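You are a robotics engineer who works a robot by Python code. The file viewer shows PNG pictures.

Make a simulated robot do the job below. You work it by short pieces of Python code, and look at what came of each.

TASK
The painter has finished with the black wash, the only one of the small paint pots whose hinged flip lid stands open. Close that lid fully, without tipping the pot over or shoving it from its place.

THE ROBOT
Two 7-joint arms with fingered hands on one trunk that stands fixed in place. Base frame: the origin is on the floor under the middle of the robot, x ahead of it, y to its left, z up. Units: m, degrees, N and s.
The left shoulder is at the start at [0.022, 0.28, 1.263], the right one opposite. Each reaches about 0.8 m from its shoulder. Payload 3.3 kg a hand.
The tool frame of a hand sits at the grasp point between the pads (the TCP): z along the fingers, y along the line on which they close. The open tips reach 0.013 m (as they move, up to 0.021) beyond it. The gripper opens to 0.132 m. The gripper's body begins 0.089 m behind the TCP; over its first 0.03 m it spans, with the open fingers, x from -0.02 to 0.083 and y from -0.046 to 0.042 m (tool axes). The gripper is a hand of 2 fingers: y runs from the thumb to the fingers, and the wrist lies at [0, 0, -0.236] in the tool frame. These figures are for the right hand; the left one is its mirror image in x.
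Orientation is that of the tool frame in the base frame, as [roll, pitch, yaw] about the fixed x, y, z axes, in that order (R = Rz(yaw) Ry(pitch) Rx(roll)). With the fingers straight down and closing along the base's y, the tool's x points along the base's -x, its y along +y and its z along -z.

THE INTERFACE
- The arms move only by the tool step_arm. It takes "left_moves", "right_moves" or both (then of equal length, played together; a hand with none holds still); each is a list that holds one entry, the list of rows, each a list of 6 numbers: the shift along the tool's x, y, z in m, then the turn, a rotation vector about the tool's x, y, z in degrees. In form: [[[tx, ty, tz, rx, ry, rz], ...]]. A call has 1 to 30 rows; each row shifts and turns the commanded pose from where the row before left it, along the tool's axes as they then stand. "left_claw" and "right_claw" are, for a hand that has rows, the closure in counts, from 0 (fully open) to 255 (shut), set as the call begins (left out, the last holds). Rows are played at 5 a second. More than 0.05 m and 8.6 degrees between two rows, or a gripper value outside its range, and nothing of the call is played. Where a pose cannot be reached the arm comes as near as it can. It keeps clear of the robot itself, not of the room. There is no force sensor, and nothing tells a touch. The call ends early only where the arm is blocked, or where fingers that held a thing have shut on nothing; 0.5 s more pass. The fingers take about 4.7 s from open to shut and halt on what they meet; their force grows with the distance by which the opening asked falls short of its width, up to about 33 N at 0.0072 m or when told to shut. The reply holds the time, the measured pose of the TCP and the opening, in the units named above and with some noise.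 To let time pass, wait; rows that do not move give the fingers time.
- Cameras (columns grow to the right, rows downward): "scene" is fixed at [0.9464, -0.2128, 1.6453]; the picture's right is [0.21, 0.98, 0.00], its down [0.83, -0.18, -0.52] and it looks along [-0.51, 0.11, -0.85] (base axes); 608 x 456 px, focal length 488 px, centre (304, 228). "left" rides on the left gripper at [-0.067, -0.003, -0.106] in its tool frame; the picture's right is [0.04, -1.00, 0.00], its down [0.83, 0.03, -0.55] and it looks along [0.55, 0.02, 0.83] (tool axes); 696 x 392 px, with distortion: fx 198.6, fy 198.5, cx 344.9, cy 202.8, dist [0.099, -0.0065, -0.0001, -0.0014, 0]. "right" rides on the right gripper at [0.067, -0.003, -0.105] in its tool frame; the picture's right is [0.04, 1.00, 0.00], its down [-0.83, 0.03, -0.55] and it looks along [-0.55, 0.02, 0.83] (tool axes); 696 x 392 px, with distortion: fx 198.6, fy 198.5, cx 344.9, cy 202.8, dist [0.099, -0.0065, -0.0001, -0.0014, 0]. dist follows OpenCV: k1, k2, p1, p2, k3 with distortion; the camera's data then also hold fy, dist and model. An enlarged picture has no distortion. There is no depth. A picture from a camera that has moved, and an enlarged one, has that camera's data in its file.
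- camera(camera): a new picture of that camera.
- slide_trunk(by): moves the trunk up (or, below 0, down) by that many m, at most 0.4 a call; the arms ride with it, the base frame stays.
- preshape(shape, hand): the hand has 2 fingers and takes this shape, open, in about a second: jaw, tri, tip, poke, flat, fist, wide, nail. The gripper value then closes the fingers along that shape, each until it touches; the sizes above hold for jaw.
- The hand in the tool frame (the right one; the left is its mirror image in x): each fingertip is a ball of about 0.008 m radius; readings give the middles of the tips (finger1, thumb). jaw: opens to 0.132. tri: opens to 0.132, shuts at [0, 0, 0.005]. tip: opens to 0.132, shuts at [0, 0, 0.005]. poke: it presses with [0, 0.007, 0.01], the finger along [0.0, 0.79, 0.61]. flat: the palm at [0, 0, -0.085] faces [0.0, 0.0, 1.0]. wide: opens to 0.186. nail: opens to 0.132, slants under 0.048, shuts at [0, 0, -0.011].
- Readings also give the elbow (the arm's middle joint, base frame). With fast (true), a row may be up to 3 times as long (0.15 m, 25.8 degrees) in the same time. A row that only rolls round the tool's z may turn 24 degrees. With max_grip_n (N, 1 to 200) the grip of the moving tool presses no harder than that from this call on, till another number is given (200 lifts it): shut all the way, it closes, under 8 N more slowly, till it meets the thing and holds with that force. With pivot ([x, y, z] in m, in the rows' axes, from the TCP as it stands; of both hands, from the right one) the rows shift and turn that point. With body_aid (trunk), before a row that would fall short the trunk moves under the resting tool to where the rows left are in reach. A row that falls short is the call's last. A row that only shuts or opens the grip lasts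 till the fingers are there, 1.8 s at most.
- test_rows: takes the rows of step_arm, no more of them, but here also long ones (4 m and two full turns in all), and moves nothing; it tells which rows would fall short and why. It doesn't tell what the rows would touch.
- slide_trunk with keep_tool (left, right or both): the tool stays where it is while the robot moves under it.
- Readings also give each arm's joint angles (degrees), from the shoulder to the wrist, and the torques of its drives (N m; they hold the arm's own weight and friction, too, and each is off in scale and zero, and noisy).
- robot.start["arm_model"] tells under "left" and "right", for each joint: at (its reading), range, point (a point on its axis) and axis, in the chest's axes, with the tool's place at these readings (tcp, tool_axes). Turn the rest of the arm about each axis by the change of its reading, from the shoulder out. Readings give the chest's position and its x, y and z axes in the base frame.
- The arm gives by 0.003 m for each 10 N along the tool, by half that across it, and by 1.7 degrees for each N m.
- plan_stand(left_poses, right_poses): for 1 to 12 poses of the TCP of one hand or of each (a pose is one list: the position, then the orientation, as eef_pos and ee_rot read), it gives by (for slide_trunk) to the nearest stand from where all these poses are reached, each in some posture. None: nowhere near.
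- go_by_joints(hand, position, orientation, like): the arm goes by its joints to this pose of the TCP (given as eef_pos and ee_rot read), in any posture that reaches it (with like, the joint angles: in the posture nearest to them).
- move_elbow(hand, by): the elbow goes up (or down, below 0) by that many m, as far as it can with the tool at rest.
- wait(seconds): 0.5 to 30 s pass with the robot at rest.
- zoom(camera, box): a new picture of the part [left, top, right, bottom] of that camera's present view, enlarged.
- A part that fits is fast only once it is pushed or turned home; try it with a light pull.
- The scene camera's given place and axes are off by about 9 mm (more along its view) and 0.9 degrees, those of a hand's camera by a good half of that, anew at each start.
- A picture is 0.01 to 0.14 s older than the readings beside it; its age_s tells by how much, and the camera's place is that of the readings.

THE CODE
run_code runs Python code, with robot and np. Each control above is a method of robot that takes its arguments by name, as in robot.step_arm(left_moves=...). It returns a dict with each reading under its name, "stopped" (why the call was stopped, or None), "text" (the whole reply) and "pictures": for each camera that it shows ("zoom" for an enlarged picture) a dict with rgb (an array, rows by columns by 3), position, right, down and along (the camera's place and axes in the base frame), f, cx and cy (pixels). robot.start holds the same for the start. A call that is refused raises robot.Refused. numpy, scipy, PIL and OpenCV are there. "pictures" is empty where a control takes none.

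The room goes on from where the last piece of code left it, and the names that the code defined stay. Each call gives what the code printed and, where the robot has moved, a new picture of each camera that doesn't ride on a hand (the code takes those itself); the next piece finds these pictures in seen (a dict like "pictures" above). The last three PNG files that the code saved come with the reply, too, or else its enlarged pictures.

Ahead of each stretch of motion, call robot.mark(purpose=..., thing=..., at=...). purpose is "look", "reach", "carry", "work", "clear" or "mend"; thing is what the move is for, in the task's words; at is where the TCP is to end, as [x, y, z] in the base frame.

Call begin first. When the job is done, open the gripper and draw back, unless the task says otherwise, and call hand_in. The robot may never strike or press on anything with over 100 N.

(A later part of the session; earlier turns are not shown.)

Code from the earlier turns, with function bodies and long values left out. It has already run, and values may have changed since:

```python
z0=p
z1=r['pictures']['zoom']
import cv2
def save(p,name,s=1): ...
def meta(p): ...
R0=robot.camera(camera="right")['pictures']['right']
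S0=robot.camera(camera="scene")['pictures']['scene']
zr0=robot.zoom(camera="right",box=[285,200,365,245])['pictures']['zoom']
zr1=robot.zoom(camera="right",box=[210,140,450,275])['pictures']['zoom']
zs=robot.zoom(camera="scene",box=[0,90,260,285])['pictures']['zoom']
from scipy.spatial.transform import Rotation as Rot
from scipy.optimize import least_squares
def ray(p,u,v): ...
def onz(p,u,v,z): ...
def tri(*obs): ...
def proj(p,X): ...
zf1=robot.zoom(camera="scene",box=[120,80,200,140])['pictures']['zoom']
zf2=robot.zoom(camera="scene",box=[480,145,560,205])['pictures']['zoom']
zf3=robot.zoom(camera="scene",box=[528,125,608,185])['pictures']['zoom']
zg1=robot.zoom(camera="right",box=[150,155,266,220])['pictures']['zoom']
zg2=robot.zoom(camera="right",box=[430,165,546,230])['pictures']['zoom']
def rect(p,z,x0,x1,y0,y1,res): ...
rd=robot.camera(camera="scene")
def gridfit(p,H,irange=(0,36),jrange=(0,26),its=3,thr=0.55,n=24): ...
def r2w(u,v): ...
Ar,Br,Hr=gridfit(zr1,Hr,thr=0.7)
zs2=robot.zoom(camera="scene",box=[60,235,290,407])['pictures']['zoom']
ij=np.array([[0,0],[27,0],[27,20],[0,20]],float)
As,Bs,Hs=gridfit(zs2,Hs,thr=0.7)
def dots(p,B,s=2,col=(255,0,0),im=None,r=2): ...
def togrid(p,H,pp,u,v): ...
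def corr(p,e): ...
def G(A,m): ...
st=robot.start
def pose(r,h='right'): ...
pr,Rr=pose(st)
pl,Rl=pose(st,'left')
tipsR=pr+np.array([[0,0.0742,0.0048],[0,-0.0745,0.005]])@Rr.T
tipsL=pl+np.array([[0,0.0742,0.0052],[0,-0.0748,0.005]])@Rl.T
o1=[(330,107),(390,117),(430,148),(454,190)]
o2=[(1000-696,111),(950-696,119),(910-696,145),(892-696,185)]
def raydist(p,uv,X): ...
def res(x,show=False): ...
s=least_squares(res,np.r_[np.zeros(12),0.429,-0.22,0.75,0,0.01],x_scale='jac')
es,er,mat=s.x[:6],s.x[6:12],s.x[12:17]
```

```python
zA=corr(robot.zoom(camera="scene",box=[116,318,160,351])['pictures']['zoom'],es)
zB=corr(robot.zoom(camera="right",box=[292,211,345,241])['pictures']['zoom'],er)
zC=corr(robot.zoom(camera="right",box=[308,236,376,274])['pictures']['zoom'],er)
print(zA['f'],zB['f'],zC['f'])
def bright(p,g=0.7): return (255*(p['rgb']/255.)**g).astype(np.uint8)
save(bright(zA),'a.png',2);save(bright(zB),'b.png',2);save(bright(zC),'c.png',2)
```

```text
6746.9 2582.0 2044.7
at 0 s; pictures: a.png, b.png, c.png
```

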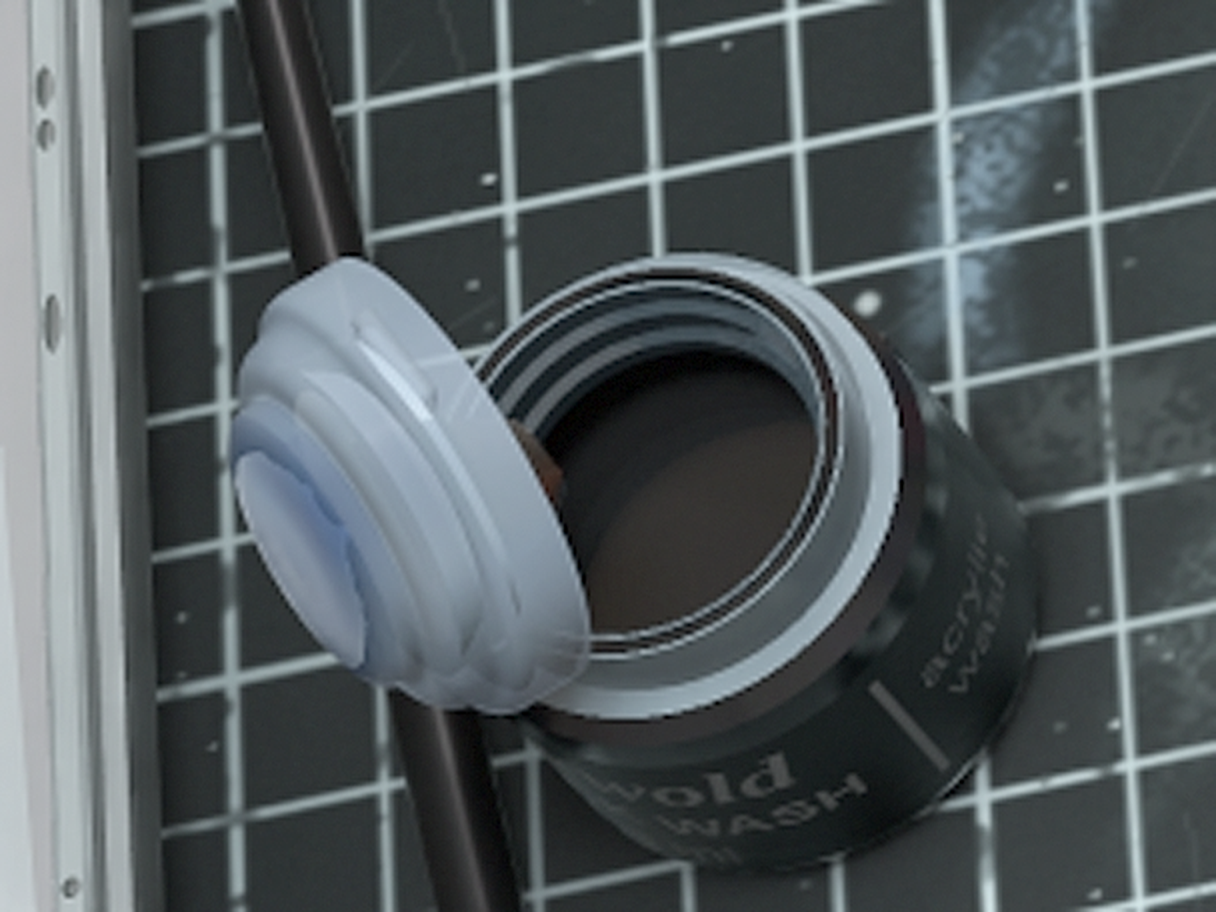

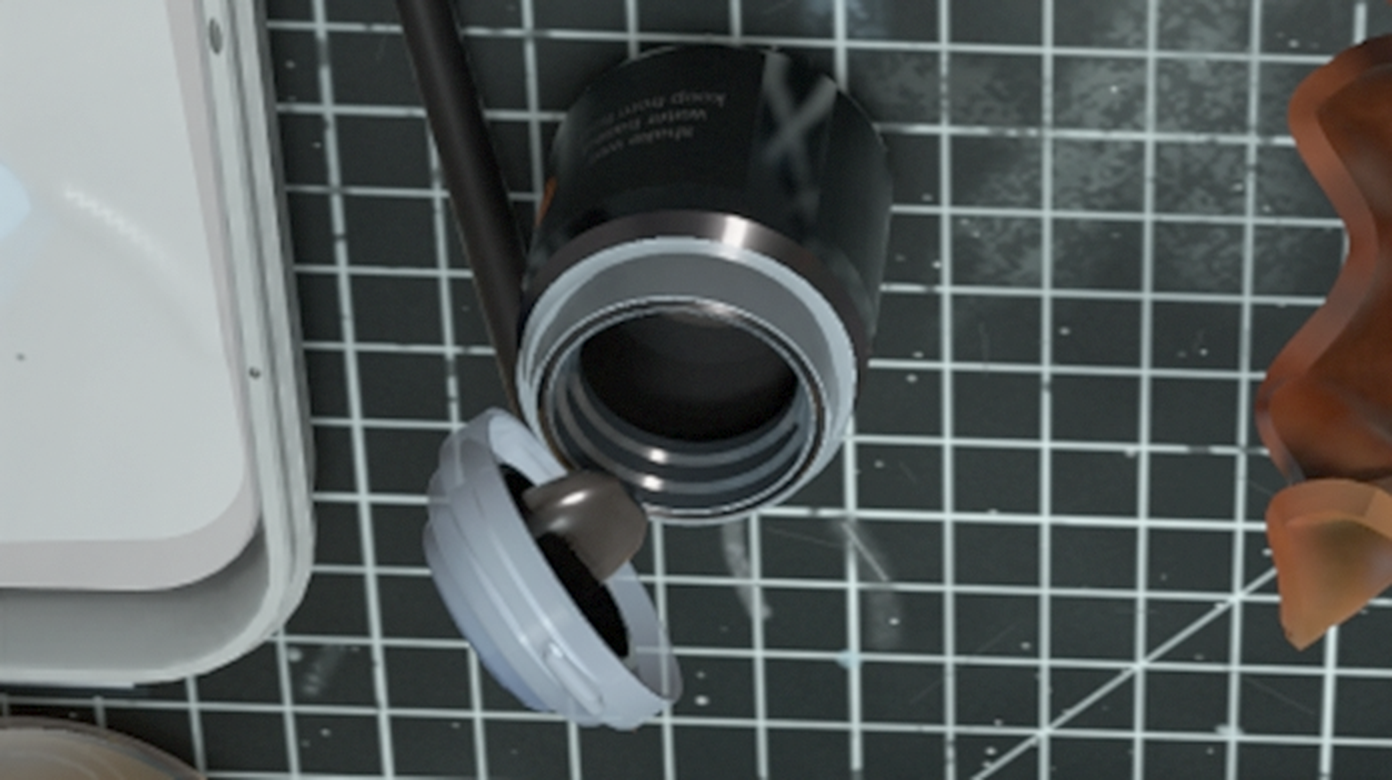

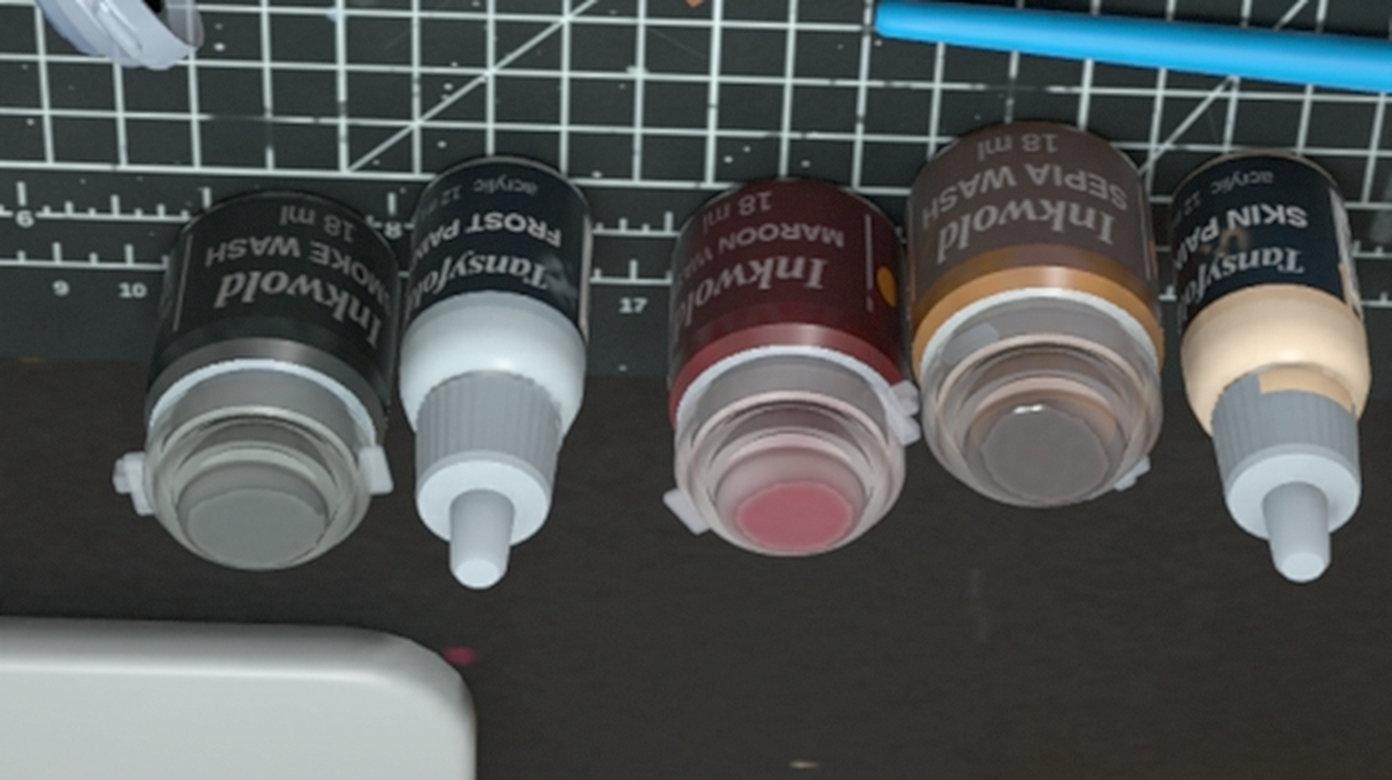

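```python
def circ_res(obs,c,n,r):
    out=[]
    for p,pts in obs:
        for u,v in pts:
            o,d=ray(p,u/2,v/2)
            C=circle(c,n,r,720)
            out.append(np.linalg.norm(np.cross(C-o,d),axis=1).min())
            X=o+d*((c-o)@n)/(d@n)
            out[-1]*=np.sign(np.linalg.norm(X-c)-r)
    return np.array(out)*1000
def circle(c,n,r,N=60):
    a=np.cross(n,[1,0.1,0]);a/=np.linalg.norm(a);b=np.cross(n,a);t=np.linspace(0,2*np.pi,N,endpoint=False)
    return c+r*(np.outer(np.cos(t),a)+np.outer(np.sin(t),b))
Z=np.array([0,0,1.])
def fitflat(obs,x0):
    s=least_squares(lambda x:circ_res(obs,x[:3],Z,x[3]),x0,diff_step=1e-4,x_scale=1e-3);print(s.x,s.fun.std());return s.x
mouth=fitflat([(zA,[(680,268),(845,430),(610,657),(760,595),(540,320),(800,325)]),(zB,[(690,296),(828,415),(690,521),(538,400)])],[.585,-.4616,.789,.012])
collar=fitflat([(zA,[(700,253),(902,450),(640,718),(800,650)]),(zB,[(690,237),(857,390),(519,370)])],[.585,-.4616,.785,.015])
base=fitflat([(zA,[(1040,590),(980,765),(830,860)]),(zB,[(710,43),(890,190),(560,140)])],[.585,-.4616,.755,.016])
def nv(az,el): az,el=np.radians([az,el]);return np.array([np.cos(az)*np.cos(el),np.sin(az)*np.cos(el),np.sin(el)])
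rimobs=[(zA,[(365,260),(430,315),(500,410),(560,530),(590,640),(570,682)]),(zB,[(497,409),(540,445),(640,580),(675,660),(678,695),(660,698),(600,640),(530,540),(490,440)])]
topobs=[(zA,[(250,452),(237,480),(270,570),(320,640),(358,667),(365,630),(290,480)])]
f=lambda x:np.r_[circ_res(rimobs,x[:3],nv(x[3],x[4]),x[5]),circ_res(topobs,x[:3]+x[6]*nv(x[3],x[4]),nv(x[3],x[4]),x[7])]
s=least_squares(f,[.592,-.476,.803,-60,5,.015,.012,.008],diff_step=1e-4,x_scale=[1e-3]*3+[1,1,1e-3,1e-3,1e-3]);print(s.x,s.fun)
lid=s.x
print('tab',tri((zA,360/2,330/2),(zB,550/2,650/2)),tri((zA,430/2,410/2),(zB,600/2,700/2)))
zD=corr(robot.zoom(camera="scene",box=[130,352,220,419])['pictures']['zoom'],es);save(bright(zD),'c.png',2)
n=nv(*lid[3:5])
for p,nm in((zA,'a.png'),(zB,'b.png')):
    im=dots(p,proj(p,np.vstack([circle(mouth[:3],Z,mouth[3]),circle(base[:3],Z,base[3]),circle(lid[:3],n,lid[5]),circle(lid[:3]+n*lid[6],n,lid[7])])));save(im,nm)
```

```text
[ 0.5848 -0.4619  0.7894  0.0133] 0.16265333428633091
[ 0.5844 -0.462   0.7842  0.0159] 0.1321271907672596
[ 0.5849 -0.4619  0.7543  0.0163] 0.1226201514080774
[  0.5891  -0.4692   0.8046 -59.7313  18.3234   0.0156   0.0183   0.0299] [ 0.0811  0.0521  0.0897  0.0303  0.0242  0.0712 -0.0176 -0.1778  0.2046  0.045  -0.2054 -0.0324  0.099   0.2912 -0.1302  0.7042 -0.8018 -1.8514
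 -1.2334  0.0714  1.3363  1.7801]
tab (array([ 0.5854, -0.47  ,  0.8212]), [0.0001, 0.0001]) (array([ 0.5916, -0.466 ,  0.8207]), [0.0001, 0.0001])
at 0 s; pictures: c.png, a.png, b.png
```

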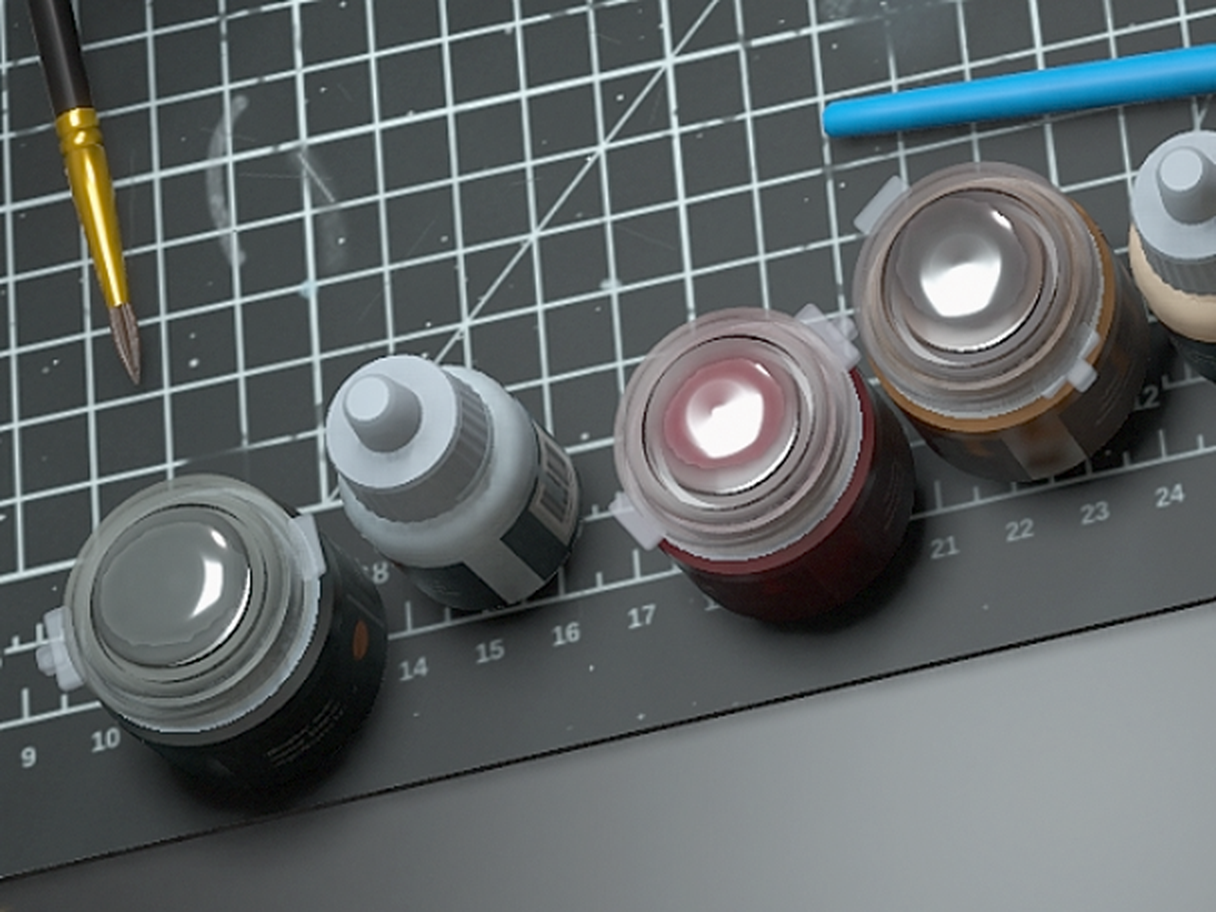

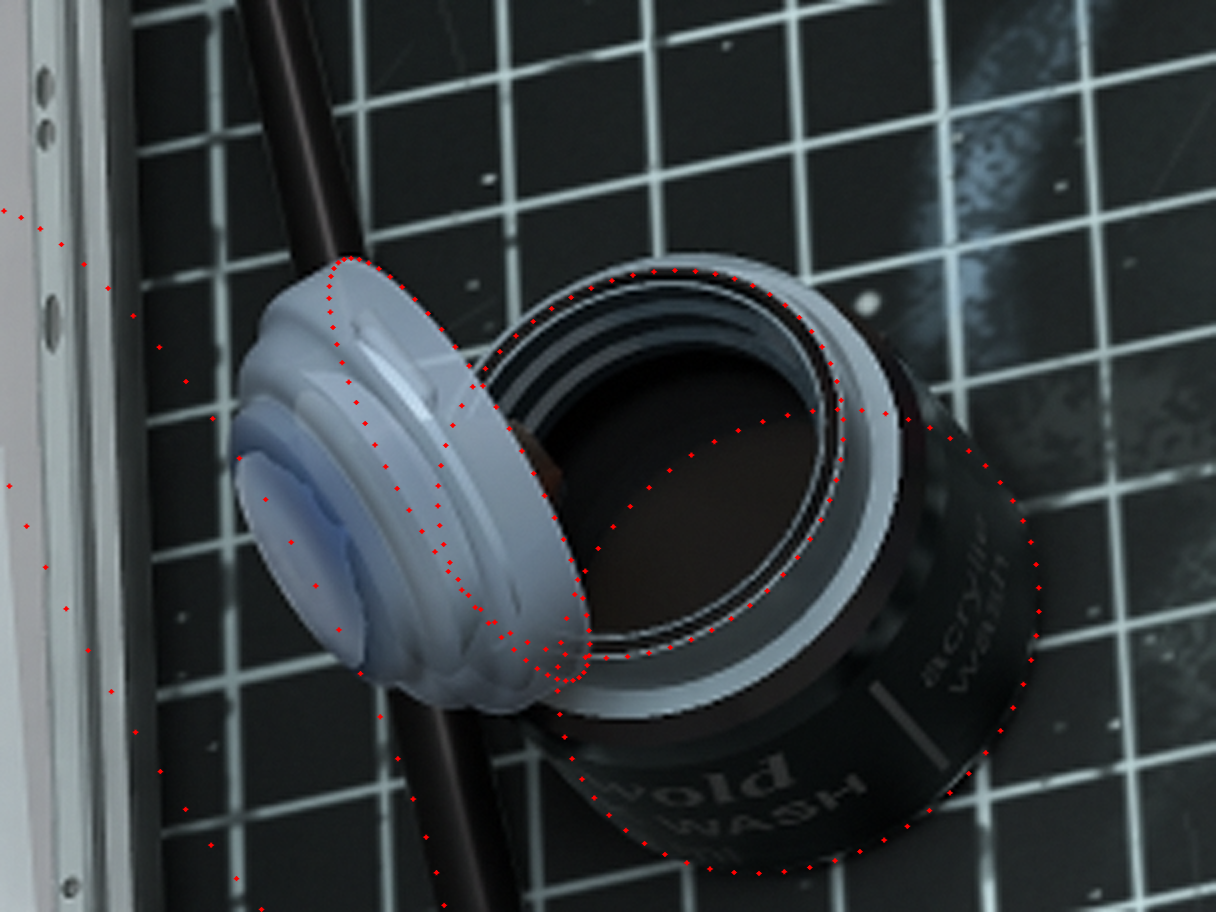

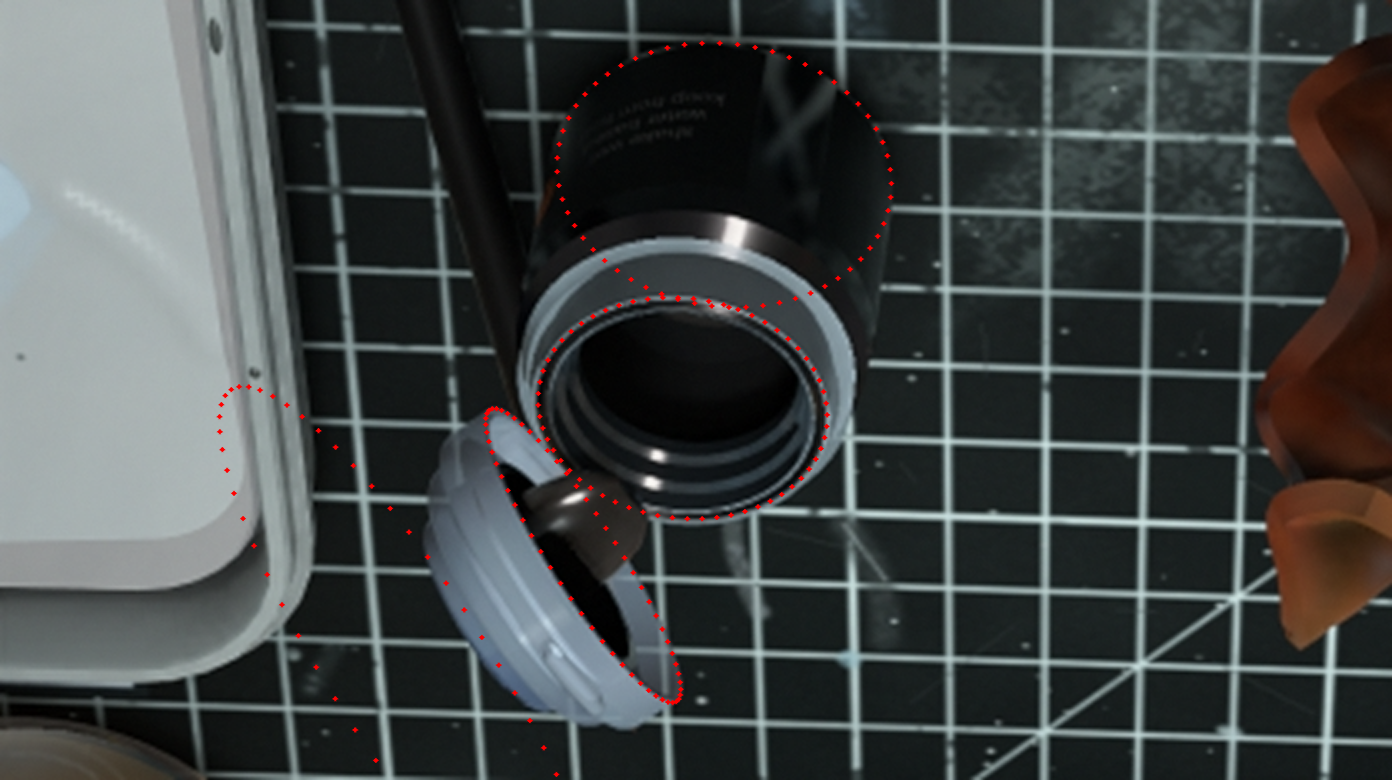

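```python
n=nv(*lid[3:5])
def f(x):
    C=proj(zA,circle(lid[:3]+x[0]*n,n,x[1],1440))*2
    return [np.linalg.norm(C-q,axis=1).min() for q in topobs[0][1]]
s=least_squares(f,[.0145,.008],diff_step=1e-3);print('top',s.x,s.fun)
print('closed smoke top',tri((zD,168/2,575/2),(zC,256/2,527/2)),'maroon',tri((zD,720/2,410/2),(zC,795/2,516/2)))
cr1=corr(zr1,er);cs2=corr(zs2,es);cR0=corr(R0,er);czs=corr(zs,es)
print('cape tip',tri((cr1,757/2,552/2),(cs2,537/2,292/2)),tri((cr1,752/2,520/2),(cs2,537/2,292/2)),tri((cr1,757/2,552/2),(cs2,522/2,315/2)))
print('foot',tri((cr1,803/2,363/2),(cs2,604/2,269/2)))
print('pauldron',tri((cr1,933/2,520/2),(cs2,768/2,390/2)))
print('jar top',tri((cr1,437/2,748/2),(cs2,135/2,825/2)))
print('palette corner',tri((cr1,487/2,135/2),(cs2,295/2,213/2)))
for z in (.752,.8): print('lamp base',onz(cR0,657/2,630/2,z))
o,d=ray(cR0,645/2,783/2);print([o+d*t for t in(.4,.5,.6,.7)])
for z in [1.15,1.2,1.25,1.3]:
    P=np.array([onz(czs,u/2,v/2,z) for u,v in [(0,141),(180,111),(350,146),(450,220),(483,350),(440,505),(300,660),(150,750),(40,790)]])
    s=least_squares(lambda x:np.linalg.norm(P[:,:2]-x[:2],axis=1)-x[2],[.5,-.45,.1]);print(z,s.x,s.fun.std(),onz(czs,25/2,820/2,z-.008))
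AM=st['arm_model']['right']
def fk(q,rd=st):
    R=np.eye(3);t=np.zeros(3);pts=[]
    for i in range(7):
        p=np.array(AM['point'][i]);a=np.array(AM['axis'][i]);pts.append(R@p+t)
        Ri=Rot.from_rotvec(a/np.linalg.norm(a)*np.radians(q[i]-AM['at'][i])).as_matrix()
        t=t+R@(p-Ri@p);R=R@Ri
    Cx=np.array(rd['chest axes']).T;c=np.array(rd['chest position'])
    return c+Cx@(R@AM['tcp']+t),Cx@R@np.array(AM['tool_axes']).T,np.array(pts)@Cx.T+c
print(fk(st['right_joint angles']))
def ori(tilt,az,roll=0):
    return Rot.from_euler('z',az,degrees=True).as_matrix()@Rot.from_euler('x',roll,degrees=True).as_matrix()@Rot.from_euler('y',-tilt,degrees=True).as_matrix()@np.diag([-1.,1,-1])
def eul(R): return Rot.from_matrix(R).as_euler('xyz',degrees=True).tolist()
for tilt in(20,30,40,50):
    for az in(0,15,30):
        r=robot.plan_stand(right_poses=[[.583,-.458,.795]+eul(ori(tilt,az)),[.60,-.485,.835]+eul(ori(tilt,az))])
        print(tilt,az,r['text'])
```

```text
top [0.02   0.0368] [12.0264 13.9492 31.7005 21.2774  0.4754 23.3161 31.1807]
closed smoke top (array([ 0.6966, -0.4584,  0.7989]), [0.0001, 0.0001]) maroon (array([ 0.6918, -0.3887,  0.7988]), [0.0002, 0.0002])
cape tip (array([ 0.5421, -0.4019,  0.8618]), [0.003, 0.003]) (array([ 0.5368, -0.404 ,  0.8517]), [0.0028, 0.0028]) (array([ 0.547 , -0.405 ,  0.8576]), [0.0003, 0.0003])
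foot (array([ 0.506 , -0.3893,  0.8002]), [0.0006, 0.0006])
pauldron (array([ 0.571 , -0.3352,  0.8103]), [0.0005, 0.0005])
jar top (array([ 0.6819, -0.537 ,  0.8379]), [0.001, 0.001])
palette corner (array([ 0.4365, -0.5076,  0.7652]), [0.0018, 0.0018])
lamp base [ 1.0398 -0.4416  0.752 ]
lamp base [ 0.9483 -0.4376  0.8   ]
[array([ 0.6578, -0.4254,  1.0519]), array([ 0.7543, -0.4296,  1.0261]), array([ 0.8508, -0.4339,  1.0003]), array([ 0.9473, -0.4381,  0.9745])]
1.15 [ 0.4928 -0.5132  0.1193] 0.0005701947706197955 [ 0.6148 -0.512   1.142 ]
1.2 [ 0.5394 -0.4835  0.1072] 0.0005126436958553318 [ 0.6485 -0.4828  1.192 ]
1.25 [ 0.5859 -0.4537  0.0952] 0.00045509262109093583 [ 0.6822 -0.4536  1.242 ]
1.3 [ 0.6325 -0.4239  0.0831] 0.00039754154632735007 [ 0.7159 -0.4244  1.292 ]
(array([ 0.3275, -0.4054,  1.0624]), array([[-1.    ,  0.0004,  0.0045],
       [ 0.0004,  1.    , -0.0007],
       [-0.0045, -0.0007, -1.    ]]), array([[ 0.0223, -0.2143,  1.2625],
       [ 0.0223, -0.2804,  1.2625],
       [ 0.0499, -0.3418,  1.3181],
       [ 0.1412, -0.4784,  1.442 ],
       [ 0.2993, -0.3861,  1.3612],
       [ 0.3265, -0.4053,  1.2987],
       [ 0.3267, -0.4053,  1.2437]]))
20 0 by: -0.3
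20 15 by: -0.3
20 30 by: None
30 0 by: -0.3
30 15 by: -0.3
30 30 by: -0.3
40 0 by: -0.3
40 15 by: -0.3
40 30 by: -0.3
50 0 by: -0.2
50 15 by: -0.3
50 30 by: -0.4
at 0 s; pictures: scene
```

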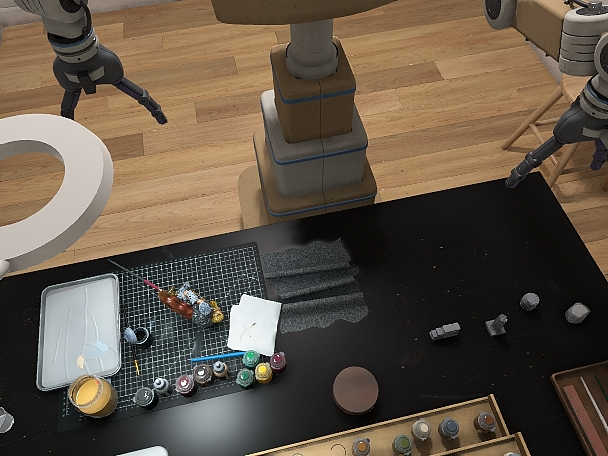

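```python
rng=np.array(AM['range'])
q0=np.array(st['right_joint angles'])
def ik(P,R,dz,qs):
    def f(q):
        p,Rm,_=fk(q);return np.r_[(p+[0.0036,0,-0.003+dz]-P)*1000,np.degrees(Rot.from_matrix(Rm@R.T).as_rotvec())*3,(q-qs)*0.003]
    s=least_squares(f,np.clip(qs,rng[:,0]+4,rng[:,1]-4),bounds=(rng[:,0]+3,rng[:,1]-3),max_nfev=60)
    return s.x,np.linalg.norm(s.fun[:6])
def ori2(tilt,az,roll): return ori(tilt,az)@Rot.from_euler('z',-roll,degrees=True).as_matrix()
for dz in(0,-.1,-.16):
  for tilt in(35,45,55):
    for az in(0,15,30):
        R=ori2(tilt,az,30)
        q,e=ik(np.array([.585,-.46,.797]),R,dz,q0);q2,e2=ik(np.array([.60,-.488,.83]),R,dz,q)
        print(dz,tilt,az,q.round(),round(e,1),q2.round(),round(e2,1))
```

```text
0 35 0 [-63. 144.   2.  92.   1.  -7.  24.] 130.8 [-63. 144.   1.  87.   2.  -5.  24.] 112.5
0 35 15 [-63. 144.   0.  90.   5.  -4.  11.] 132.8 [-63. 143.   0.  86.   5.  -1.  11.] 115.8
0 35 30 [-63. 142.   0.  89.   7.   1.  -3.] 137.5 [-63. 141.   0.  84.   7.   4.  -4.] 122.1
0 45 0 [-63. 144.   0.  93.   5. -12.  23.] 134.5 [-63. 143.  -0.  89.   5. -10.  23.] 115.3
0 45 15 [-63. 142.  -0.  92.   8.  -7.   9.] 137.1 [-63. 140.   0.  87.   9.  -5.   8.] 119.4
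0 45 30 [-63. 139.   0.  90.  10.  -2.  -5.] 142.7 [-63. 138.   0.  85.  11.   1.  -5.] 126.9
0 55 0 [-63. 143.  -0.  95.   7. -17.  22.] 142.4 [-63. 141.  -0.  91.   8. -15.  21.] 122.6
0 55 15 [-63. 139.  -0.  93.  12. -10.   6.] 145.2 [-63. 138.  -0.  89.  13.  -8.   6.] 127.1
0 55 30 [-63. 136.   0.  91.  14.  -3.  -7.] 151.3 [-63. 135.   0.  86.  15.  -1.  -7.] 135.3
-0.1 35 0 [-63. 144.   6.  86.  -0.  -4.  24.] 48.2 [-63. 144.   5.  79.   0.   2.  24.] 34.9
-0.1 35 15 [-63. 144.   2.  83.   6.   2.  12.] 52.0 [-63. 144.   1.  76.   8.   8.  13.] 41.6
-0.1 35 30 [-63. 143.   1.  81.  10.   9.  -1.] 61.0 [-63. 141.   2.  73.  10.  15.  -1.] 53.2
-0.1 45 0 [-63. 144.   2.  89.   6. -12.  23.] 50.6 [-63. 144.   1.  83.   7.  -8.  24.] 35.0
-0.1 45 15 [-63. 142.   0.  86.  12.  -4.  10.] 56.1 [-63. 140.   1.  80.  13.   1.  10.] 43.7
-0.1 45 30 [-63. 139.   1.  83.  15.   5.  -4.] 66.5 [-63. 137.   2.  76.  16.  11.  -3.] 57.3
-0.1 55 0 [-63. 144.  -0.  92.  11. -20.  22.] 60.4 [-63. 142.  -1.  87.  13. -16.  21.] 43.6
-0.1 55 15 [-63. 139.  -0.  89.  18.  -9.   6.] 66.1 [-63. 137.   0.  83.  19.  -5.   6.] 52.4
-0.1 55 30 [-63. 135.   1.  85.  20.   1.  -6.] 76.8 [-63. 133.   2.  79.  21.   6.  -5.] 66.5
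-0.16 35 0 [-63. 144.  11.  79.  -6.   4.  23.] 4.0 [-62. 144.  10.  70.  -6.  14.  22.] 0.0
-0.16 35 15 [-63. 144.   3.  75.   8.  13.  13.] 10.2 [-63. 144.   3.  65.   9.  22.  14.] 7.2
-0.16 35 30 [-63. 142.   2.  72.  12.  20.   1.] 23.8 [-63. 140.   4.  63.  11.  29.   0.] 22.8
-0.16 45 0 [-63. 144.   3.  85.   7. -10.  23.] 2.9 [-61. 143.   2.  79.   7.  -2.  23.] 0.0
-0.16 45 15 [-63. 140.   1.  80.  17.   2.  10.] 12.6 [-63. 138.   2.  71.  17.  11.  11.] 6.0
-0.16 45 30 [-63. 137.   2.  76.  19.  14.  -3.] 28.1 [-63. 135.   5.  67.  18.  22.  -2.] 24.9
-0.16 55 0 [-63. 143.  -1.  91.  17. -22.  20.] 14.6 [-63. 141.  -1.  83.  19. -16.  19.] 0.3
-0.16 55 15 [-63. 137.   0.  85.  23.  -6.   5.] 23.5 [-63. 134.   1.  77.  24.   1.   6.] 13.9
-0.16 55 30 [-63. 133.   2.  80.  25.   8.  -6.] 38.5 [-63. 131.   4.  72.  25.  15.  -4.] 33.2
at 0 s; pictures: none, as the robot has not moved
```

```python
rs=np.random.RandomState(0)
for dz in(0,-.1,-.16):
  for tilt,az in((35,15),(45,15),(45,30)):
        R=ori2(tilt,az,30)
        sol=sorted([ik(np.array([.585,-.46,.797]),R,dz,rs.uniform(rng[:,0],rng[:,1])) for k in range(8)],key=lambda s:s[1])
        print(dz,tilt,az,[(s[0].round().tolist(),round(s[1],1)) for s in sol[:2]])
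cS0=corr(S0,es)
for uv in[(445,332),(497,328),(530,303),(577,315),(540,172)]: print(onz(cS0,*uv,.752))
def rows_to(poses,start):
    p,R=start;out=[]
    for P,Q in poses:
        out.append(np.r_[R.T@(P-p),np.degrees(Rot.from_matrix(R.T@Q).as_rotvec())].tolist());p,R=P,Q
    return out
print(robot.test_rows(right_moves=[rows_to([(np.array([.585,-.46,.797]),ori2(45,15,30))],pose(st))])['text'])
for dz in(.16,.2,.24):
    print(dz,robot.test_rows(right_moves=[rows_to([(np.array([.6,-.49,.85+dz]),ori2(40,20,30)),(np.array([.583,-.458,.797+dz]),ori2(40,20,30))],pose(st))])['text'])
```

```text
0 35 15 [([60.0, 10.0, 78.0, 27.0, 31.0, -47.0, 130.0], np.float64(0.0)), ([73.0, 35.0, -144.0, 36.0, 6.0, 20.0, 1.0], np.float64(0.0))]
0 45 15 [([69.0, 38.0, -144.0, 39.0, 20.0, 11.0, 2.0], np.float64(0.0)), ([39.0, 16.0, 47.0, 34.0, -32.0, -45.0, -156.0], np.float64(0.0))]
0 45 30 [([53.0, 22.0, 74.0, 12.0, 0.0, -54.0, 144.0], np.float64(7.0)), ([53.0, 22.0, 74.0, 12.0, 0.0, -54.0, 144.0], np.float64(7.0))]
-0.1 35 15 [([49.0, 3.0, 47.0, 62.0, 13.0, -80.0, 169.0], np.float64(0.0)), ([51.0, 2.0, 48.0, 60.0, 25.0, -78.0, 157.0], np.float64(0.0))]
-0.1 45 15 [([73.0, 58.0, -100.0, 67.0, -19.0, 4.0, -33.0], np.float64(0.0)), ([93.0, 51.0, -144.0, 68.0, 4.0, 6.0, -10.0], np.float64(0.0))]
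-0.1 45 30 [([63.0, 49.0, -68.0, 41.0, -44.0, 19.0, -71.0], np.float64(0.0)), ([76.0, 27.0, 117.0, 17.0, 63.0, -29.0, 72.0], np.float64(0.0))]
-0.16 35 15 [([68.0, 51.0, -55.0, 57.0, -61.0, -10.0, -52.0], np.float64(0.0)), ([99.0, 10.0, 125.0, 58.0, 61.0, -9.0, 63.0], np.float64(0.0))]
-0.16 45 15 [([46.0, 52.0, -26.0, 67.0, -57.0, -17.0, -62.0], np.float64(0.0)), ([65.0, 61.0, -70.0, 72.0, -39.0, -3.0, -42.0], np.float64(0.0))]
-0.16 45 30 [([59.0, 6.0, 57.0, 59.0, 30.0, -91.0, 133.0], np.float64(0.0)), ([95.0, 28.0, 144.0, 42.0, 65.0, -1.0, 42.0], np.float64(0.0))]
[0.6958 0.0952 0.752 ]
[0.7107 0.1935 0.752 ]
[0.678 0.277 0.752]
[0.7212 0.3526 0.752 ]
[0.3862 0.4464 0.752 ]
right hand would fall short: row 1 (row 1: joint 1 at its end (1 is at the shoulder); short by 0.125 m and 22.0 degrees; another posture of the arm reaches the last pose; with body_aid the robot looks for a place from which the rows are in reach)
right fingertips at the last pose, as now bent (base frame): [[0.547, -0.404, 0.77], [0.63, -0.514, 0.823]]
0.16 right hand would fall short: row 2 (row 2: joint 1 at its end (1 is at the shoulder); short by 0.022 m and 0.0 degrees; another posture of the arm reaches the last pose; with body_aid the robot looks for a place from which the rows are in reach)
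right fingertips at the last pose, as now bent (base frame): [[0.537, -0.406, 0.932], [0.634, -0.507, 0.98]]
0.2 every row is in reach
right fingertips at the last pose, as now bent (base frame): [[0.537, -0.406, 0.972], [0.634, -0.507, 1.02]]
0.24 every row is in reach
right fingertips at the last pose, as now bent (base frame): [[0.537, -0.406, 1.012], [0.634, -0.507, 1.06]]
at 0 s; pictures: scene
```

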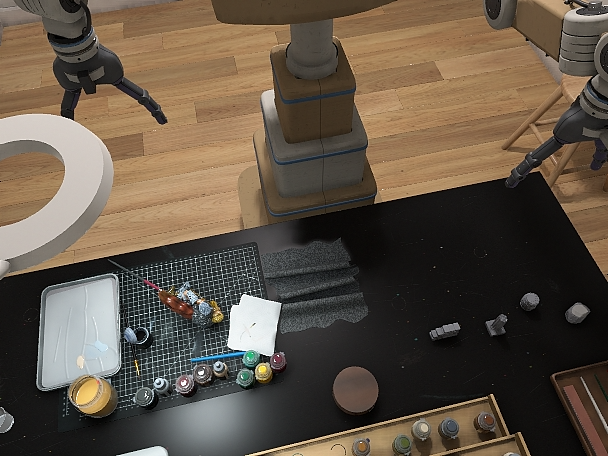

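```python
print(robot.test_rows(left_moves=[[[0,0,-0.02,0,0,0]]*12])['text'])
hand={'fold1':[-.011,.068,-.04],'fold2':[-.011,.068,-.06],'fold3':[-.011,.05,-.02],'palm':[-.022,.046,-.089],'palm2':[.022,.046,-.089],'cam':[.085,.02,-.1],'cam2':[.085,-.025,-.1],'knuckle':[.011,-.046,-.04],'wrist':[0,0,-.236]}
for t,a,ro in[(40,20,30),(40,30,20),(35,30,20),(40,35,10),(40,40,0),(35,35,15),(30,30,30)]:
    R=ori2(t,a,ro);P=np.array([.583,-.459,.810])
    print((t,a,ro),{k:(P+R@v).round(3).tolist() for k,v in hand.items()})
    for dz in(-.2,-.23):
        q,e=ik(P-[0,0,.012],R,dz,q0);q2,e2=ik(np.array([.60,-.488,.835]),R,dz,q);print('   ',dz,q.round(),round(e,1),q2.round(),round(e2,1))
```

```text
left hand would fall short: row 12 (row 12: joint 6 at its end (1 is at the shoulder); short by 0.02 m and 2.0 degrees; the last pose is in reach with the trunk moved by 0.05 m; with body_aid the robot looks for a place from which the rows are in reach)
left fingertips at the last pose, as now bent (base frame): [[0.554, 0.354, 1.246], [0.554, 0.205, 1.245]]
(40, 20, 30) {'fold1': [0.519, -0.414, 0.825], 'fold2': [0.507, -0.418, 0.84], 'fold3': [0.543, -0.422, 0.815], 'palm': [0.509, -0.432, 0.876], 'palm2': [0.489, -0.462, 0.851], 'cam': [0.471, -0.527, 0.833], 'cam2': [0.501, -0.557, 0.847], 'knuckle': [0.584, -0.507, 0.849], 'wrist': [0.44, -0.511, 0.991]}
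    -0.2 [-61. 132.  19.  74.  -3.  18.  -5.] 0.0 [-61. 134.  19.  64.  -4.  29.  -4.] 0.0
    -0.23 [-56. 132.  18.  76.  -6.  20.  -5.] 0.0 [-56. 134.  18.  64.  -7.  31.  -4.] 0.0
(40, 30, 20) {'fold1': [0.518, -0.418, 0.832], 'fold2': [0.507, -0.425, 0.848], 'fold3': [0.542, -0.424, 0.821], 'palm': [0.511, -0.442, 0.881], 'palm2': [0.491, -0.471, 0.855], 'cam': [0.475, -0.533, 0.831], 'cam2': [0.506, -0.564, 0.841], 'knuckle': [0.588, -0.51, 0.844], 'wrist': [0.452, -0.535, 0.991]}
    -0.2 [-63. 138.   5.  67.  16.  28.  10.] 3.5 [-63. 137.   9.  57.  13.  37.   9.] 6.2
    -0.23 [-61. 132.  21.  67.  -4.  32.  -4.] 0.0 [-63. 134.  22.  53.  -4.  44.  -2.] 0.0
(35, 30, 20) {'fold1': [0.52, -0.417, 0.835], 'fold2': [0.51, -0.423, 0.852], 'fold3': [0.543, -0.424, 0.823], 'palm': [0.517, -0.439, 0.886], 'palm2': [0.495, -0.469, 0.862], 'cam': [0.477, -0.532, 0.842], 'cam2': [0.509, -0.562, 0.851], 'knuckle': [0.59, -0.509, 0.846], 'wrist': [0.466, -0.527, 1.003]}
    -0.2 [-63. 141.   5.  64.  12.  32.  11.] 3.2 [-63. 140.   9.  54.   9.  41.  10.] 7.1
    -0.23 [-61. 136.  20.  64.  -7.  36.  -2.] 0.0 [-63. 139.  17.  49.  -1.  48.   3.] 0.0
(40, 35, 10) {'fold1': [0.522, -0.418, 0.84], 'fold2': [0.511, -0.425, 0.855], 'fold3': [0.544, -0.424, 0.827], 'palm': [0.517, -0.446, 0.887], 'palm2': [0.494, -0.471, 0.859], 'cam': [0.473, -0.53, 0.831], 'cam2': [0.503, -0.563, 0.836], 'knuckle': [0.587, -0.514, 0.839], 'wrist': [0.459, -0.546, 0.991]}
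    -0.2 [-63. 137.   6.  66.  16.  30.  16.] 10.1 [-63. 136.  10.  56.  13.  39.  15.] 13.2
    -0.23 [-63. 134.  18.  61.   4.  39.   7.] 0.0 [-63. 136.  14.  51.   9.  47.  14.] 5.2
(40, 40, 0) {'fold1': [0.526, -0.418, 0.848], 'fold2': [0.516, -0.426, 0.863], 'fold3': [0.547, -0.424, 0.832], 'palm': [0.523, -0.45, 0.892], 'palm2': [0.497, -0.471, 0.864], 'cam': [0.471, -0.527, 0.832], 'cam2': [0.5, -0.561, 0.832], 'knuckle': [0.586, -0.516, 0.834], 'wrist': [0.467, -0.557, 0.991]}
    -0.2 [-63. 137.   7.  65.  16.  33.  21.] 16.8 [-63. 136.  11.  56.  12.  41.  21.] 20.3
    -0.23 [-63. 136.  11.  59.  14.  41.  21.] 6.1 [-63. 136.  15.  50.   9.  49.  19.] 12.6
(35, 35, 15) {'fold1': [0.52, -0.419, 0.839], 'fold2': [0.511, -0.426, 0.855], 'fold3': [0.543, -0.425, 0.825], 'palm': [0.519, -0.443, 0.888], 'palm2': [0.497, -0.472, 0.864], 'cam': [0.479, -0.535, 0.842], 'cam2': [0.512, -0.565, 0.849], 'knuckle': [0.592, -0.51, 0.844], 'wrist': [0.472, -0.537, 1.003]}
    -0.2 [-63. 140.   6.  63.  12.  34.  12.] 9.1 [-63. 139.   9.  54.   9.  42.  10.] 13.3
    -0.23 [-63. 137.  18.  59.  -2.  42.   2.] 0.0 [-63. 139.  13.  48.   6.  50.   9.] 6.1
(30, 30, 30) {'fold1': [0.515, -0.424, 0.832], 'fold2': [0.506, -0.429, 0.85], 'fold3': [0.538, -0.428, 0.82], 'palm': [0.516, -0.439, 0.885], 'palm2': [0.499, -0.474, 0.866], 'cam': [0.49, -0.542, 0.855], 'cam2': [0.526, -0.566, 0.866], 'knuckle': [0.598, -0.502, 0.851], 'wrist': [0.481, -0.518, 1.014]}
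    -0.2 [-63. 144.   6.  62.   7.  35.   2.] 4.7 [-63. 143.   7.  52.   6.  44.   1.] 9.5
    -0.23 [-61. 141.  16.  60.  -7.  41.  -8.] 0.0 [-63. 144.  10.  46.   4.  51.   0.] 2.9
at 0 s; pictures: scene
```

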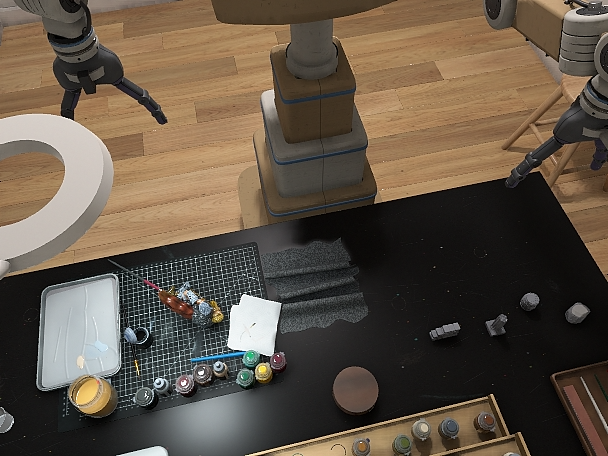

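```python
robot.mark(purpose="reach",thing="black wash pot's flip lid",at=[0.331,-0.406,0.839])
r=robot.slide_trunk(by=-0.22,keep_tool="left");print(r['text'])
r=robot.preshape(shape="poke",hand="right");print(r['text'])
R1=robot.camera(camera="right")['pictures']['right'];save(R1,'a.png',2)
u,v=proj(cS0,np.array(r['right_eef_pos'])+[0,0,.04])[0]
zh=corr(robot.zoom(camera="scene",box=[int(u-60),int(v-45),int(u+60),int(v+45)])['pictures']['zoom'],es);save(bright(zh),'b.png',2)
```

```text
clock: 0.9
left_eef_pos: [0.5567, 0.2792, 1.0102]
left_ee_rot: [179.8, -0.2, -179.9]
left_opening: 0.1318
left_shape: jaw
left_fingertips: [[0.0002, 0.0746, 0.0059], [0.0007, -0.075, 0.0047]]
left_joint angles: [65.8, 0.6, -4.8, 51.0, 10.2, -116.2, 82.3]
left_joint torques: [17.48, -1.68, 0.21, 2.57, 0.04, 0.07, 0.38]
left_elbow: [0.2991, 0.2813, 1.158]
left hand out of reach, approached as far as the arm can: row 1
right_eef_pos: [0.3314, -0.4062, 1.0513]
right_ee_rot: [179.9, -0.2, -180.0]
right_opening: 0.1316
right_shape: jaw
right_fingertips: [[-0.0003, 0.074, 0.0042], [-0.0003, -0.074, 0.0054]]
right_joint angles: [-25.7, 135.2, 19.8, 117.5, -57.3, 27.9, 54.5]
right_joint torques: [8.24, 6.49, 3.76, -2.35, 0.03, -0.1, 0.18]
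right_elbow: [0.1416, -0.4786, 1.433]
trunk travel left (down, up): [-0.535, 0.226]
chest position: [0.0074, -0.0013, 1.2549]
chest axes: [[0.9999, 0.0, -0.0168], [0.0, 1.0, 0.001], [0.0168, -0.001, 0.9999]]
clock: 2.5
left_eef_pos: [0.5566, 0.2792, 1.0098]
left_ee_rot: [179.8, -0.2, -179.9]
left_opening: 0.1318
left_shape: jaw
left_fingertips: [[0.0002, 0.0746, 0.0059], [0.0007, -0.075, 0.0047]]
left_joint angles: [65.7, 0.6, -4.8, 50.9, 10.2, -116.1, 82.3]
left_joint torques: [17.91, -2.07, -0.23, 2.76, 0.02, 0.0, 0.43]
left_elbow: [0.2991, 0.2813, 1.158]
right_eef_pos: [0.3314, -0.4063, 1.051]
right_ee_rot: [179.9, -0.2, -180.0]
right_opening: 0.0
right_shape: poke
right_fingertips: [[0.0001, 0.014, -0.0294], [-0.0001, 0.0002, 0.0015]]
right_joint angles: [-25.7, 135.2, 19.8, 117.5, -57.3, 27.8, 54.5]
right_joint torques: [8.58, 7.29, 3.4, -2.74, 0.01, 0.0, 0.18]
right_elbow: [0.1412, -0.4809, 1.4333]
trunk travel left (down, up): [-0.535, 0.226]
chest position: [0.0074, -0.0013, 1.2549]
chest axes: [[0.9999, 0.0, -0.0168], [0.0, 1.0, 0.001], [0.0168, -0.001, 0.9999]]
at 3 s; pictures: scene, a.png, b.png
```

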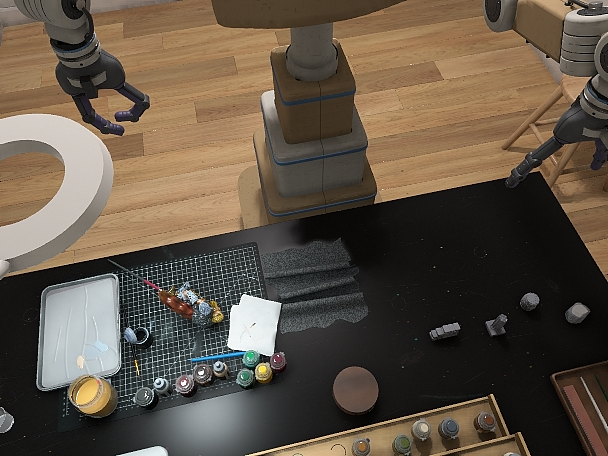

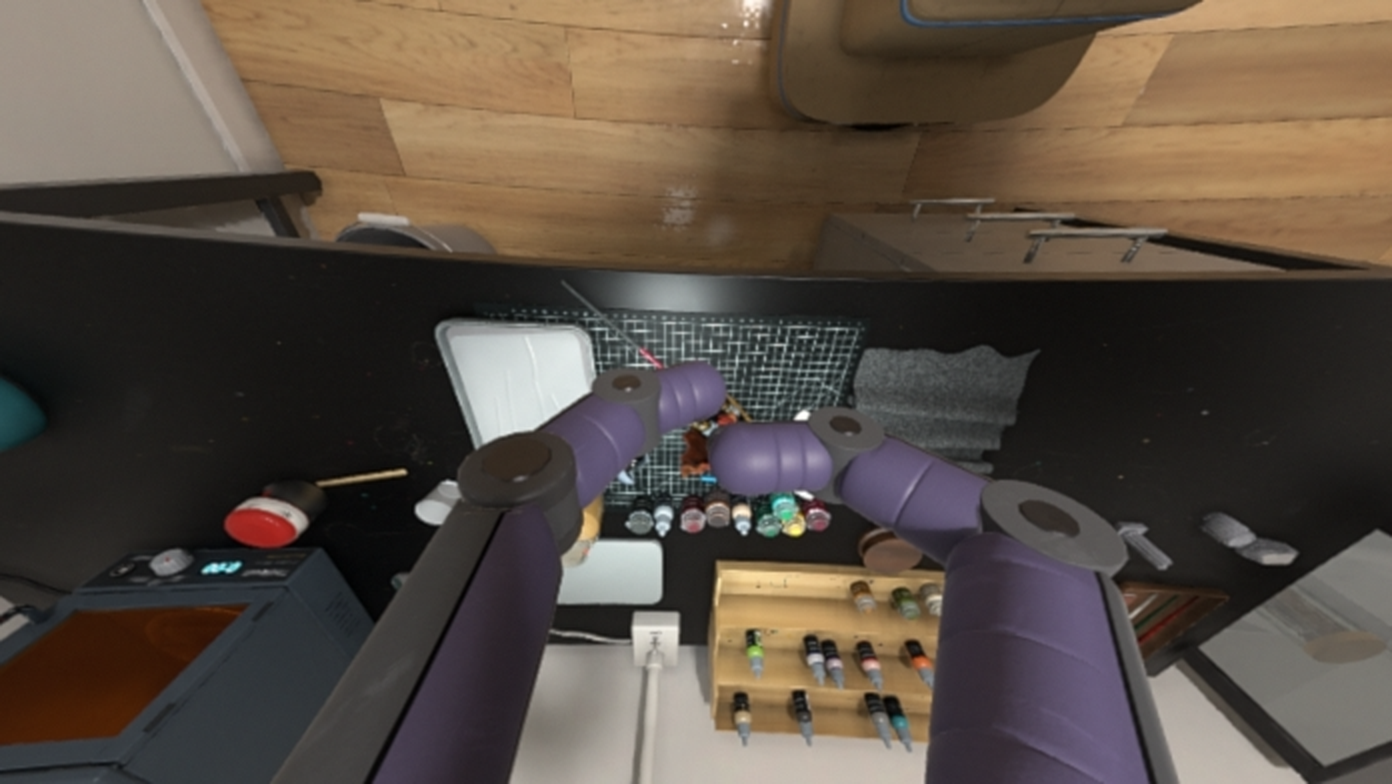

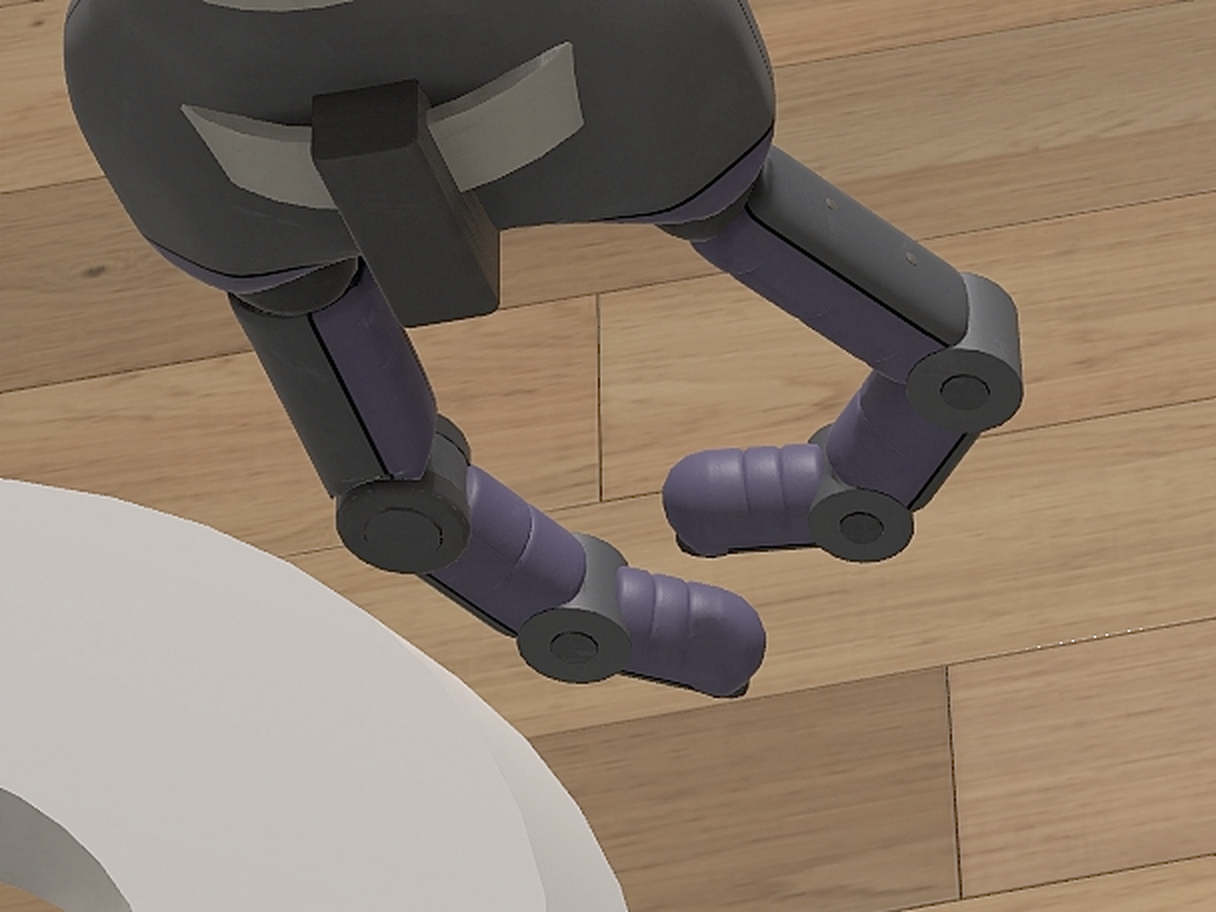

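```python
rd=r
for t,a,ro in[(38,18,60),(40,15,60),(40,10,60),(35,15,60)]:
    R=ori2(t,a,ro)
    for dz in(.18,.195):
        o=np.array([0,0,dz])
        print((t,a,ro),dz,robot.test_rows(right_moves=[rows_to([(o+[.6,-.49,.85],R),(o+[.6,-.49,.825],R),(o+[.583,-.458,.81],R),(o+[.583,-.458,.795],R)],pose(rd))])['text'].split('\n')[0], R@[0,.79,.61])
L1=robot.camera(camera="left")['pictures']['left']
save(dots(L1,proj(L1,[[.5566,.205,.752],[.5566,.354,.752],[.5566,.279,.752]]),r=6),'a.png')
```

```text
(38, 18, 60) 0.18 every row is in reach [-0.2776  0.3251 -0.9019]
(38, 18, 60) 0.195 every row is in reach [-0.2776  0.3251 -0.9019]
(40, 15, 60) 0.18 every row is in reach [-0.2297  0.3474 -0.9071]
(40, 15, 60) 0.195 every row is in reach [-0.2297  0.3474 -0.9071]
(40, 10, 60) 0.18 every row is in reach [-0.1986  0.3661 -0.9071]
(40, 10, 60) 0.195 every row is in reach [-0.1986  0.3661 -0.9071]
(35, 15, 60) 0.18 every row is in reach [-0.3056  0.327  -0.8921]
(35, 15, 60) 0.195 every row is in reach [-0.3056  0.327  -0.8921]
at 3 s; pictures: scene, a.png
```

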